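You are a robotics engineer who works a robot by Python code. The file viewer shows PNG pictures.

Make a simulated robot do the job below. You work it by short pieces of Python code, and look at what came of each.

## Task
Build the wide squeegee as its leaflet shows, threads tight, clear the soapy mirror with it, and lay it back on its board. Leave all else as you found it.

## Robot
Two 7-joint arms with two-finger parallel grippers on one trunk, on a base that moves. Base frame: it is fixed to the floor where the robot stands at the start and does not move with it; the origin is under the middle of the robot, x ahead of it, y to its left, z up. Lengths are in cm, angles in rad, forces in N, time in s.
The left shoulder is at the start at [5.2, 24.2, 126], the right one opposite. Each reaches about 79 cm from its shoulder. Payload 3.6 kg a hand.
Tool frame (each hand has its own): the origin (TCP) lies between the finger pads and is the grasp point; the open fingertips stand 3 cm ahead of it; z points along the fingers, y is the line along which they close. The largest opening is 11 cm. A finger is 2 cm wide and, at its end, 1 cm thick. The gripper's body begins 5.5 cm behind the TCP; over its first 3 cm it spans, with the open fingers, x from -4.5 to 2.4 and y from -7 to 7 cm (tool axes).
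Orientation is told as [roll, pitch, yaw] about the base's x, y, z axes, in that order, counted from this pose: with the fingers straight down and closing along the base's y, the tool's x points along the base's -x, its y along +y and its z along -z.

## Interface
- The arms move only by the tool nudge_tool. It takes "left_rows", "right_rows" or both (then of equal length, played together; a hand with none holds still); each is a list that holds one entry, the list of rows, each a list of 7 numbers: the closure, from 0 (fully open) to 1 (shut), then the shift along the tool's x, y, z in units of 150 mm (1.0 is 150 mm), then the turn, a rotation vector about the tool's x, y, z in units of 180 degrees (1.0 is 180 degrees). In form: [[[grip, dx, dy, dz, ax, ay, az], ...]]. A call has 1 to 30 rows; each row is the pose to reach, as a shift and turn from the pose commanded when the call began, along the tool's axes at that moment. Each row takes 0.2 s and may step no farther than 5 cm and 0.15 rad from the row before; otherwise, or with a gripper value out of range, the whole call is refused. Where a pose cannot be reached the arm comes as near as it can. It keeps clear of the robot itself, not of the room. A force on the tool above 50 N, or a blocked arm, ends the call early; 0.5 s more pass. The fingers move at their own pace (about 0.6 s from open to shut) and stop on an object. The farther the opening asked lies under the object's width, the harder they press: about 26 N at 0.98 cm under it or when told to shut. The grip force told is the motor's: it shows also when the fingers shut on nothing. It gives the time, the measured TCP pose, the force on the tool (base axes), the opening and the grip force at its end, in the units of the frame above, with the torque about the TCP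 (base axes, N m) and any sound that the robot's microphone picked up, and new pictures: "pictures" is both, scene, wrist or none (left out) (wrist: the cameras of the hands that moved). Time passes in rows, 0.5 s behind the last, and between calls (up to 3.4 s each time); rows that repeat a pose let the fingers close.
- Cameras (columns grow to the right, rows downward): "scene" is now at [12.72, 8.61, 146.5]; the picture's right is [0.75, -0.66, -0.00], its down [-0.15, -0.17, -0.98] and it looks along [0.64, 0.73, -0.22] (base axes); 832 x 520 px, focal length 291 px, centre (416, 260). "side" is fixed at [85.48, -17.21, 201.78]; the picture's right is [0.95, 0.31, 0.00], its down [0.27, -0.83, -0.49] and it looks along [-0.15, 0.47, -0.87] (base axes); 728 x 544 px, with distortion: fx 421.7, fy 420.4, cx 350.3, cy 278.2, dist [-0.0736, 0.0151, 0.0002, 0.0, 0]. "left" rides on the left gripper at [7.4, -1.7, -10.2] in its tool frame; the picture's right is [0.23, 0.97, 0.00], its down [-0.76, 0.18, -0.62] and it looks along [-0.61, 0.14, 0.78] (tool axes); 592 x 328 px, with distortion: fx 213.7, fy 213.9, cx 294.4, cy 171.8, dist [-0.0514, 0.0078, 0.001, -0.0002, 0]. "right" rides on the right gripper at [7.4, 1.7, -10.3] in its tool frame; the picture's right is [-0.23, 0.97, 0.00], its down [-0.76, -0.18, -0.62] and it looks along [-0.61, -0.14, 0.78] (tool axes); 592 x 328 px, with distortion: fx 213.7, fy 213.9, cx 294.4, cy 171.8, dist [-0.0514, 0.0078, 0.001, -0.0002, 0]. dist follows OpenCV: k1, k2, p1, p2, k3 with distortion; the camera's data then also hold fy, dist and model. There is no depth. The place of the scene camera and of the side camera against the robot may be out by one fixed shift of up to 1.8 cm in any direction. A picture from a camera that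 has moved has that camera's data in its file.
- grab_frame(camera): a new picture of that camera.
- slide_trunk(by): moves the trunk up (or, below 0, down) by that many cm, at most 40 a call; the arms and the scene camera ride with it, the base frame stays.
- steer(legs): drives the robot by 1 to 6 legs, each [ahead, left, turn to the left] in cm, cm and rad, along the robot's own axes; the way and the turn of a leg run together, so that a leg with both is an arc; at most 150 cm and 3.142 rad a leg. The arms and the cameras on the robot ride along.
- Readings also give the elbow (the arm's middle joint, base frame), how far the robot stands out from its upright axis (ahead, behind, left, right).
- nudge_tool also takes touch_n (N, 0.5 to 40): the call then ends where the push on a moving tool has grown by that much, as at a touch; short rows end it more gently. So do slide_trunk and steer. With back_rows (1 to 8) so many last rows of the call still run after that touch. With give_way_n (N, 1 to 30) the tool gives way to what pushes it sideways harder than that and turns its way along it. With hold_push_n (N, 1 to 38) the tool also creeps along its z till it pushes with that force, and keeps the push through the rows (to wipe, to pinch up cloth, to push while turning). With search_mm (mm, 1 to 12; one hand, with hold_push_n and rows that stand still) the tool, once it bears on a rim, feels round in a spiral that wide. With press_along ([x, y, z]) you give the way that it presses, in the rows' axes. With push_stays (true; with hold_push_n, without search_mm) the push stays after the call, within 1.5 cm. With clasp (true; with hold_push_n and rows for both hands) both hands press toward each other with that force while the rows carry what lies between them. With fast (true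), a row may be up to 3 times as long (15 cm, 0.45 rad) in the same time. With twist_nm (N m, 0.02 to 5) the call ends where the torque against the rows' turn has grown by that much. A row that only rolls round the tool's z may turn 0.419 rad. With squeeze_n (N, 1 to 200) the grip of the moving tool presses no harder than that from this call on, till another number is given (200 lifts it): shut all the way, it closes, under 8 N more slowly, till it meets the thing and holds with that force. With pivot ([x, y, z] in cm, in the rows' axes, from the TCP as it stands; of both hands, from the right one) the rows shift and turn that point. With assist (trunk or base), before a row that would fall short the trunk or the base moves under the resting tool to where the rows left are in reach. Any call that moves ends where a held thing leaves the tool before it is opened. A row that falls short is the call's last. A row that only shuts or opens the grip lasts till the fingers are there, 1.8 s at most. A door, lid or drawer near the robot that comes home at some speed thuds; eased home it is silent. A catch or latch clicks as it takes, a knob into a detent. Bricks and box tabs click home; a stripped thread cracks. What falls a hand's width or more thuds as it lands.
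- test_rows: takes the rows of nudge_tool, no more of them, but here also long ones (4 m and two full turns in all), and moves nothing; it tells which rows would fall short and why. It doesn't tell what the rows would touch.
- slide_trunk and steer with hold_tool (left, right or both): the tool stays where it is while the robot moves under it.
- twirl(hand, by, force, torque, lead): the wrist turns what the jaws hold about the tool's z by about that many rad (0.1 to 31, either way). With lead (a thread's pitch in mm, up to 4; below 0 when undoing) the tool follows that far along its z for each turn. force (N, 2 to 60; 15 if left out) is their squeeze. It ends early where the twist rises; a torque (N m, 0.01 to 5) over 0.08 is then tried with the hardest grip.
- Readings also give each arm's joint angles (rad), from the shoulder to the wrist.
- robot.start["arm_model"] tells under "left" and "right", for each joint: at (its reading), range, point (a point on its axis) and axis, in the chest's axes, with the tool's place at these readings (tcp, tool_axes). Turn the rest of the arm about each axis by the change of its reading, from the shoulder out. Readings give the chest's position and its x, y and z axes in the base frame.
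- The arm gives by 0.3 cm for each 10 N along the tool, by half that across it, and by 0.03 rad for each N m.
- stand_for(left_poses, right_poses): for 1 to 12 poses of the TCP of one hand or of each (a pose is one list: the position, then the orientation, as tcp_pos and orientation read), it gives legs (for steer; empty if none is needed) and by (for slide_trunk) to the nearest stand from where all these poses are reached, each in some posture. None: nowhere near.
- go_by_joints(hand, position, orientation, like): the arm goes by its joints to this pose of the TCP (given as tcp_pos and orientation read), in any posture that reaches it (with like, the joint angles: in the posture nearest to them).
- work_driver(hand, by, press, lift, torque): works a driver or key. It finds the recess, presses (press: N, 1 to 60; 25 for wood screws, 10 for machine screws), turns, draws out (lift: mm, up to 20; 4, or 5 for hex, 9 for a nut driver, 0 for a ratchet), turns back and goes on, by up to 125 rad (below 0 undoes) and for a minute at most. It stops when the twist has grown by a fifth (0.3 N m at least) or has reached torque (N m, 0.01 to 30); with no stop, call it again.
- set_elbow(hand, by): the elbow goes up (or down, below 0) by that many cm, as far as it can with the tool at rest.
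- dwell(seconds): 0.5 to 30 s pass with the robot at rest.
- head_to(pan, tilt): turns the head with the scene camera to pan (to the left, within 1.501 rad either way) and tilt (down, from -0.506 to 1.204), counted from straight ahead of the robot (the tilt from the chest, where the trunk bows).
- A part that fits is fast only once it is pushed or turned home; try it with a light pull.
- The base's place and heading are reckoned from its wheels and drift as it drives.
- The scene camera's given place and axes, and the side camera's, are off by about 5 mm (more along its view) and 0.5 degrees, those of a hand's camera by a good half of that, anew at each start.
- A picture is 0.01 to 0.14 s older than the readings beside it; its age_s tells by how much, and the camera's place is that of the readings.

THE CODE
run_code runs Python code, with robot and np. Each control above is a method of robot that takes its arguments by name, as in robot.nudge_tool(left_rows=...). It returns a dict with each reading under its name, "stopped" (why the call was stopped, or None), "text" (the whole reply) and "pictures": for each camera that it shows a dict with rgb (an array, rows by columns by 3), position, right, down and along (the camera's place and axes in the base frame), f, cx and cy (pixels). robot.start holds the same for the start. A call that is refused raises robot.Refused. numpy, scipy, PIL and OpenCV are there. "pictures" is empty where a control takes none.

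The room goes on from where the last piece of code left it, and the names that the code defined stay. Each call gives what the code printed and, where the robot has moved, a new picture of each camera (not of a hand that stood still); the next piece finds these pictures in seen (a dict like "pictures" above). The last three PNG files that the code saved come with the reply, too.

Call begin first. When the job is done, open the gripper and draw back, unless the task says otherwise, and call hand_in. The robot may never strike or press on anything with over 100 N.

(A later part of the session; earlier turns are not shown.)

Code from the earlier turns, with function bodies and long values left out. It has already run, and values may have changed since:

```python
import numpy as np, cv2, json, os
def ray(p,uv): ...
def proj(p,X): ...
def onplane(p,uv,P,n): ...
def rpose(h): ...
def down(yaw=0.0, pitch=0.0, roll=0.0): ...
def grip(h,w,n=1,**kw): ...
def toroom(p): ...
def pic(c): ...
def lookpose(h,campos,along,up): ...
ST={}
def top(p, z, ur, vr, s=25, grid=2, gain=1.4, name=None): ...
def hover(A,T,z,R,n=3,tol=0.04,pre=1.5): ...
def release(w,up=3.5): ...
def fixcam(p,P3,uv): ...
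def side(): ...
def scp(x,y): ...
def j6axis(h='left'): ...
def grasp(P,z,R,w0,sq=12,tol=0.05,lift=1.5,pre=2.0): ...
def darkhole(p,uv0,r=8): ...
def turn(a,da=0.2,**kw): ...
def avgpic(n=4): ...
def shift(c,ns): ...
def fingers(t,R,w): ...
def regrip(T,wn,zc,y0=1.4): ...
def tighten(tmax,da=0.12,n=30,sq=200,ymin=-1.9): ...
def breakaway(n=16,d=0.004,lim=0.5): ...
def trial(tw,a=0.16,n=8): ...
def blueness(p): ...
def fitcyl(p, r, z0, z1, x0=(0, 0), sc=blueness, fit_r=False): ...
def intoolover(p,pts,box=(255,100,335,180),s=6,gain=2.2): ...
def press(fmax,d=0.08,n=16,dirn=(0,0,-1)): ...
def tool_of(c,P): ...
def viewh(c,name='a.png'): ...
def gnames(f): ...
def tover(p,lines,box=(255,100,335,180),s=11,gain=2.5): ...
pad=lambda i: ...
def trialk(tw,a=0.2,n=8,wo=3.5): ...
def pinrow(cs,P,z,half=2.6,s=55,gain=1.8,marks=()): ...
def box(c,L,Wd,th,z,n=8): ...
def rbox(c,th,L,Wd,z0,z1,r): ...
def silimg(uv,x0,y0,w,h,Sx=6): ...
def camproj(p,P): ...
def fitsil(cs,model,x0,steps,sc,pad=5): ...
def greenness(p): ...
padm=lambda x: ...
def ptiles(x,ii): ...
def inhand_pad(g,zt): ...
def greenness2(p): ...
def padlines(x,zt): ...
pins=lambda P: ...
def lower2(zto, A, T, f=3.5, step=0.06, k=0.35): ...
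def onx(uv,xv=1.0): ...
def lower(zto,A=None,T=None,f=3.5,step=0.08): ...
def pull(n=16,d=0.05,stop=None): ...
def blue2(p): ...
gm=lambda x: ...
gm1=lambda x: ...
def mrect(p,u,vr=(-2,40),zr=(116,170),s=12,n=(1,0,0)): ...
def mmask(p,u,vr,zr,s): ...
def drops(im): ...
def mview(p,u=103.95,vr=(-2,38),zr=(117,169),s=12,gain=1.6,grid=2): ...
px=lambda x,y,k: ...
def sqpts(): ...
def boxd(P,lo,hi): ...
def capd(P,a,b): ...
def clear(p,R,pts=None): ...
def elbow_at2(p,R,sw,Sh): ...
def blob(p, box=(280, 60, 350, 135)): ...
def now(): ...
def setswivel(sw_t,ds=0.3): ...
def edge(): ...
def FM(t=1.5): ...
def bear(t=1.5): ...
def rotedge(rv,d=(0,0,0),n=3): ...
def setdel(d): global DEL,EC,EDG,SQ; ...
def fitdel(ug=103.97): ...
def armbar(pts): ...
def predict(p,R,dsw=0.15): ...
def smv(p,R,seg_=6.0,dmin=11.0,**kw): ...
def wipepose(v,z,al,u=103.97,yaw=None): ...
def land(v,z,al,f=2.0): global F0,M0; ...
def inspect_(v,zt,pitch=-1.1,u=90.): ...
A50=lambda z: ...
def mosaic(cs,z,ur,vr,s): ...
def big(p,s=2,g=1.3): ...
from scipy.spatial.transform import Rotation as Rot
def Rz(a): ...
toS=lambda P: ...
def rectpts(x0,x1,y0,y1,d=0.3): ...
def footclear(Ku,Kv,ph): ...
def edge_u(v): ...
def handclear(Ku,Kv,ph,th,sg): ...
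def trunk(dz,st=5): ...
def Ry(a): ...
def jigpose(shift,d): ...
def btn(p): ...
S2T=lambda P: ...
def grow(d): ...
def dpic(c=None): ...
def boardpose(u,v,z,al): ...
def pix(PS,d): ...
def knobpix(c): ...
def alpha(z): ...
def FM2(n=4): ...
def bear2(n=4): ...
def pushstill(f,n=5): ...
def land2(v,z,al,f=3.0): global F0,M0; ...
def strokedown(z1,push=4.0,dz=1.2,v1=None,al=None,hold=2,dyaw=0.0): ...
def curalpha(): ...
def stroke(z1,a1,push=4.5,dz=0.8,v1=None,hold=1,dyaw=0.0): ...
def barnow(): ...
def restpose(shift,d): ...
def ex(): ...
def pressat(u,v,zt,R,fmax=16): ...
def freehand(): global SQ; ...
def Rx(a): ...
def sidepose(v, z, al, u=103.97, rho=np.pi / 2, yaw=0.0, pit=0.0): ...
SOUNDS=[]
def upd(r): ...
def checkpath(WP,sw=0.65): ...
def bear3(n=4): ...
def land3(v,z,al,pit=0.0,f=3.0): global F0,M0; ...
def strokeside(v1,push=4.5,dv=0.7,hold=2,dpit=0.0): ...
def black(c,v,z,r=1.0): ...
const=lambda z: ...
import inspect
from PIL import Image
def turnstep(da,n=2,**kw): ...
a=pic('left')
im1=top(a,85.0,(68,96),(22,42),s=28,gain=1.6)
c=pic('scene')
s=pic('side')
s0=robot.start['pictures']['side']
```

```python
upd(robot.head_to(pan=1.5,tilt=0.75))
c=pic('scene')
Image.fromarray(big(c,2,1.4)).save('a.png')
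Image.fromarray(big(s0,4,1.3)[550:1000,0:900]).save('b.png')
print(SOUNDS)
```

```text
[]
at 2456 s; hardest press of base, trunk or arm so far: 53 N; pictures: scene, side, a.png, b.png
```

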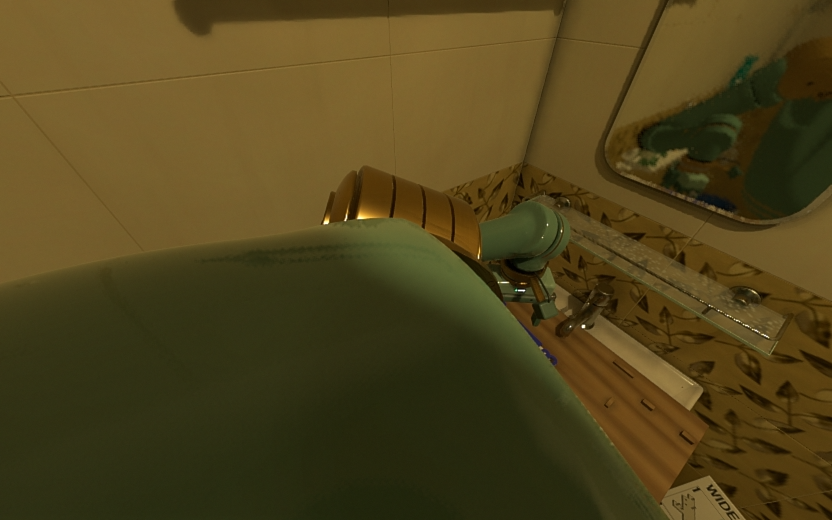

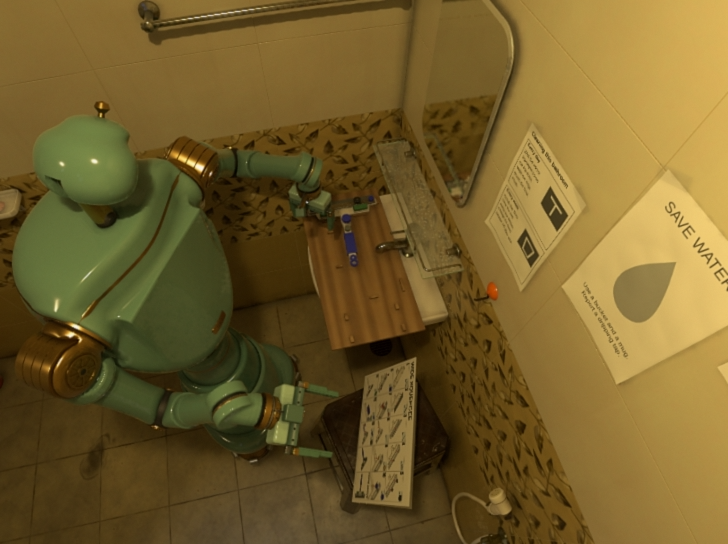

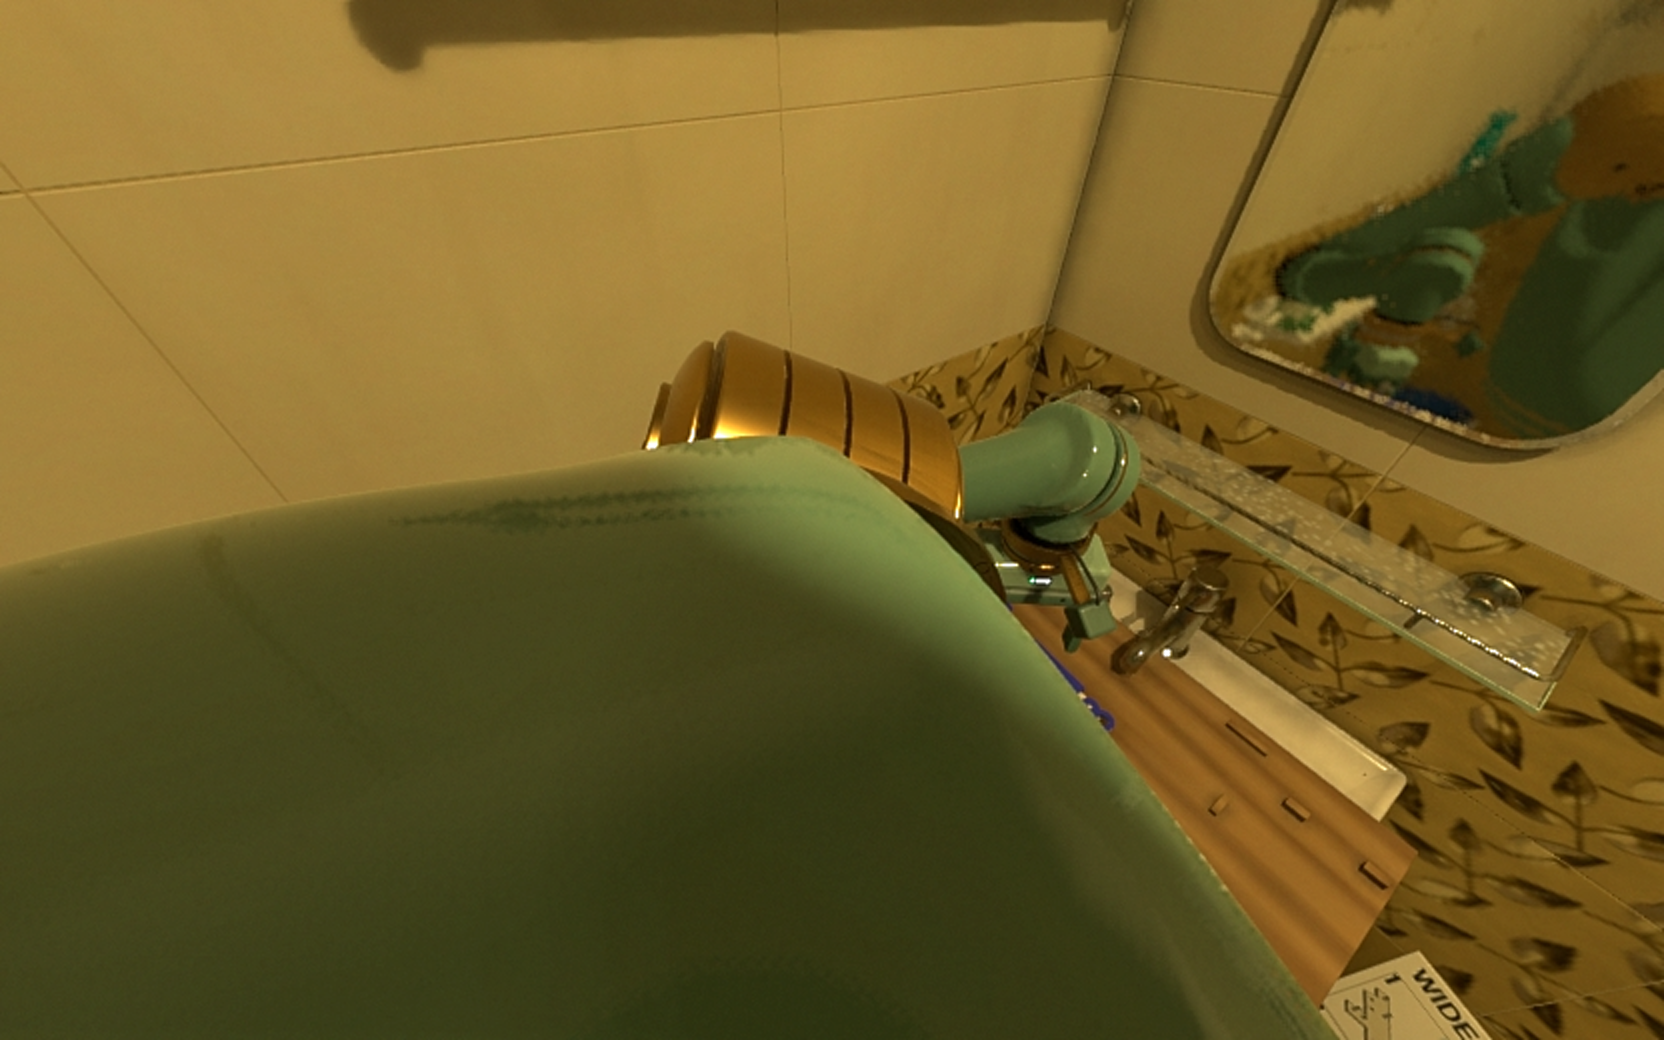

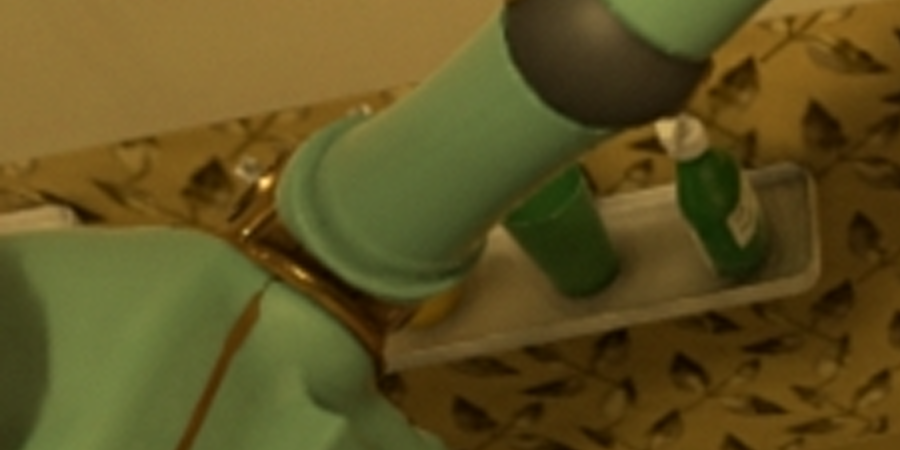

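```python
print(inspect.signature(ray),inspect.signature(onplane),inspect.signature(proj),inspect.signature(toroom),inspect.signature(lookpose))
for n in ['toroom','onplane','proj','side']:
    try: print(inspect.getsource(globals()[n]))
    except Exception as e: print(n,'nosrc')
sp=pic('side')
pts={'bottle top':(683/4,(550+135)/4),'bottle base':(742/4,(550+262)/4),'cup base':(587/4,(550+278)/4),'shelf corner':(815/4,(550+288)/4)}
for k,(x,y) in pts.items():
    d=ray(sp,x,y)
    print(k,d)
print(sp['position'])
```

```text
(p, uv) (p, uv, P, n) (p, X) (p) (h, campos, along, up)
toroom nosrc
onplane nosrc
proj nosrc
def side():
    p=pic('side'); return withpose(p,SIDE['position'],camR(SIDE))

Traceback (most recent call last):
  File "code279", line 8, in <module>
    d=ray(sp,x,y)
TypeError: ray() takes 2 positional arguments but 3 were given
at 2456 s; hardest press of base, trunk or arm so far: 53 N; pictures: none, as the robot has not moved
```

```python
sp=side()
for k,(x,y) in pts.items():
    print(k,[onplane(sp,(x,y),np.array([0,v,0.]),np.array([0,1.,0])).round(1) for v in (40,44.5)])
# candidate look poses
for cam,al in [((80,22,112),(-0.72,0.55,-0.42)),((78,26,108),(-0.8,0.5,-0.35))]:
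    al=np.array(al)/np.linalg.norm(al)
    for up in [(0,0,-1),(0,0,1),(1,1,0),(-1,-1,0)]:
        p,R=lookpose('left',np.array(cam,float),al,np.array(up,float))
        print(cam,up,p.round(1),'z',R[:,2].round(2),'x',R[:,0].round(2),'rot',np.linalg.norm(Rot.from_matrix(rpose('left')[1].T@R).as_rotvec()).round(2))
```

```text
bottle top [array([ 31.3,  40. , 109.4]), array([ 29.8,  44.5, 105.3])]
bottle base [array([30.9, 40. , 94.8]), array([29.4, 44.5, 90. ])]
cup base [array([18.8, 40. , 96.2]), array([16.7, 44.5, 91.5])]
shelf corner [array([35.5, 40. , 90.1]), array([34.2, 44.5, 85. ])]
(80, 22, 112) (0, 0, -1) [ 71.   28.9 106.3] z [-0.36  0.27 -0.89] x [ 0.55 -0.71 -0.44] rot 1.42
(80, 22, 112) (0, 0, 1) [ 70.6  29.1 107. ] z [-0.77  0.59  0.23] x [0.32 0.04 0.95] rot 2.35
(80, 22, 112) (1, 1, 0) [ 71.1  29.4 106.6] z [-0.18  0.92 -0.36] x [0.98 0.19 0.01] rot 2.57
(80, 22, 112) (-1, -1, 0) [ 70.6  28.7 106.6] z [-0.95 -0.05 -0.3 ] x [-0.11 -0.86  0.5 ] rot 1.28
(78, 26, 108) (0, 0, -1) [ 68.   32.3 103.2] z [-0.44  0.27 -0.86] x [ 0.59 -0.63 -0.5 ] rot 1.53
(78, 26, 108) (0, 0, 1) [ 67.7  32.4 104. ] z [-0.81  0.5   0.31] x [0.38 0.03 0.93] rot 2.34
(78, 26, 108) (1, 1, 0) [ 68.1  32.7 103.6] z [-0.28  0.91 -0.32] x [ 0.96  0.28 -0.06] rot 2.6
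(78, 26, 108) (-1, -1, 0) [ 67.6  32.  103.6] z [-0.97 -0.13 -0.23] x [ 0.   -0.88  0.48] rot 1.37
at 2456 s; hardest press of base, trunk or arm so far: 53 N; pictures: none, as the robot has not moved
```

Request:
hand_in()

```text
Handed in.
```

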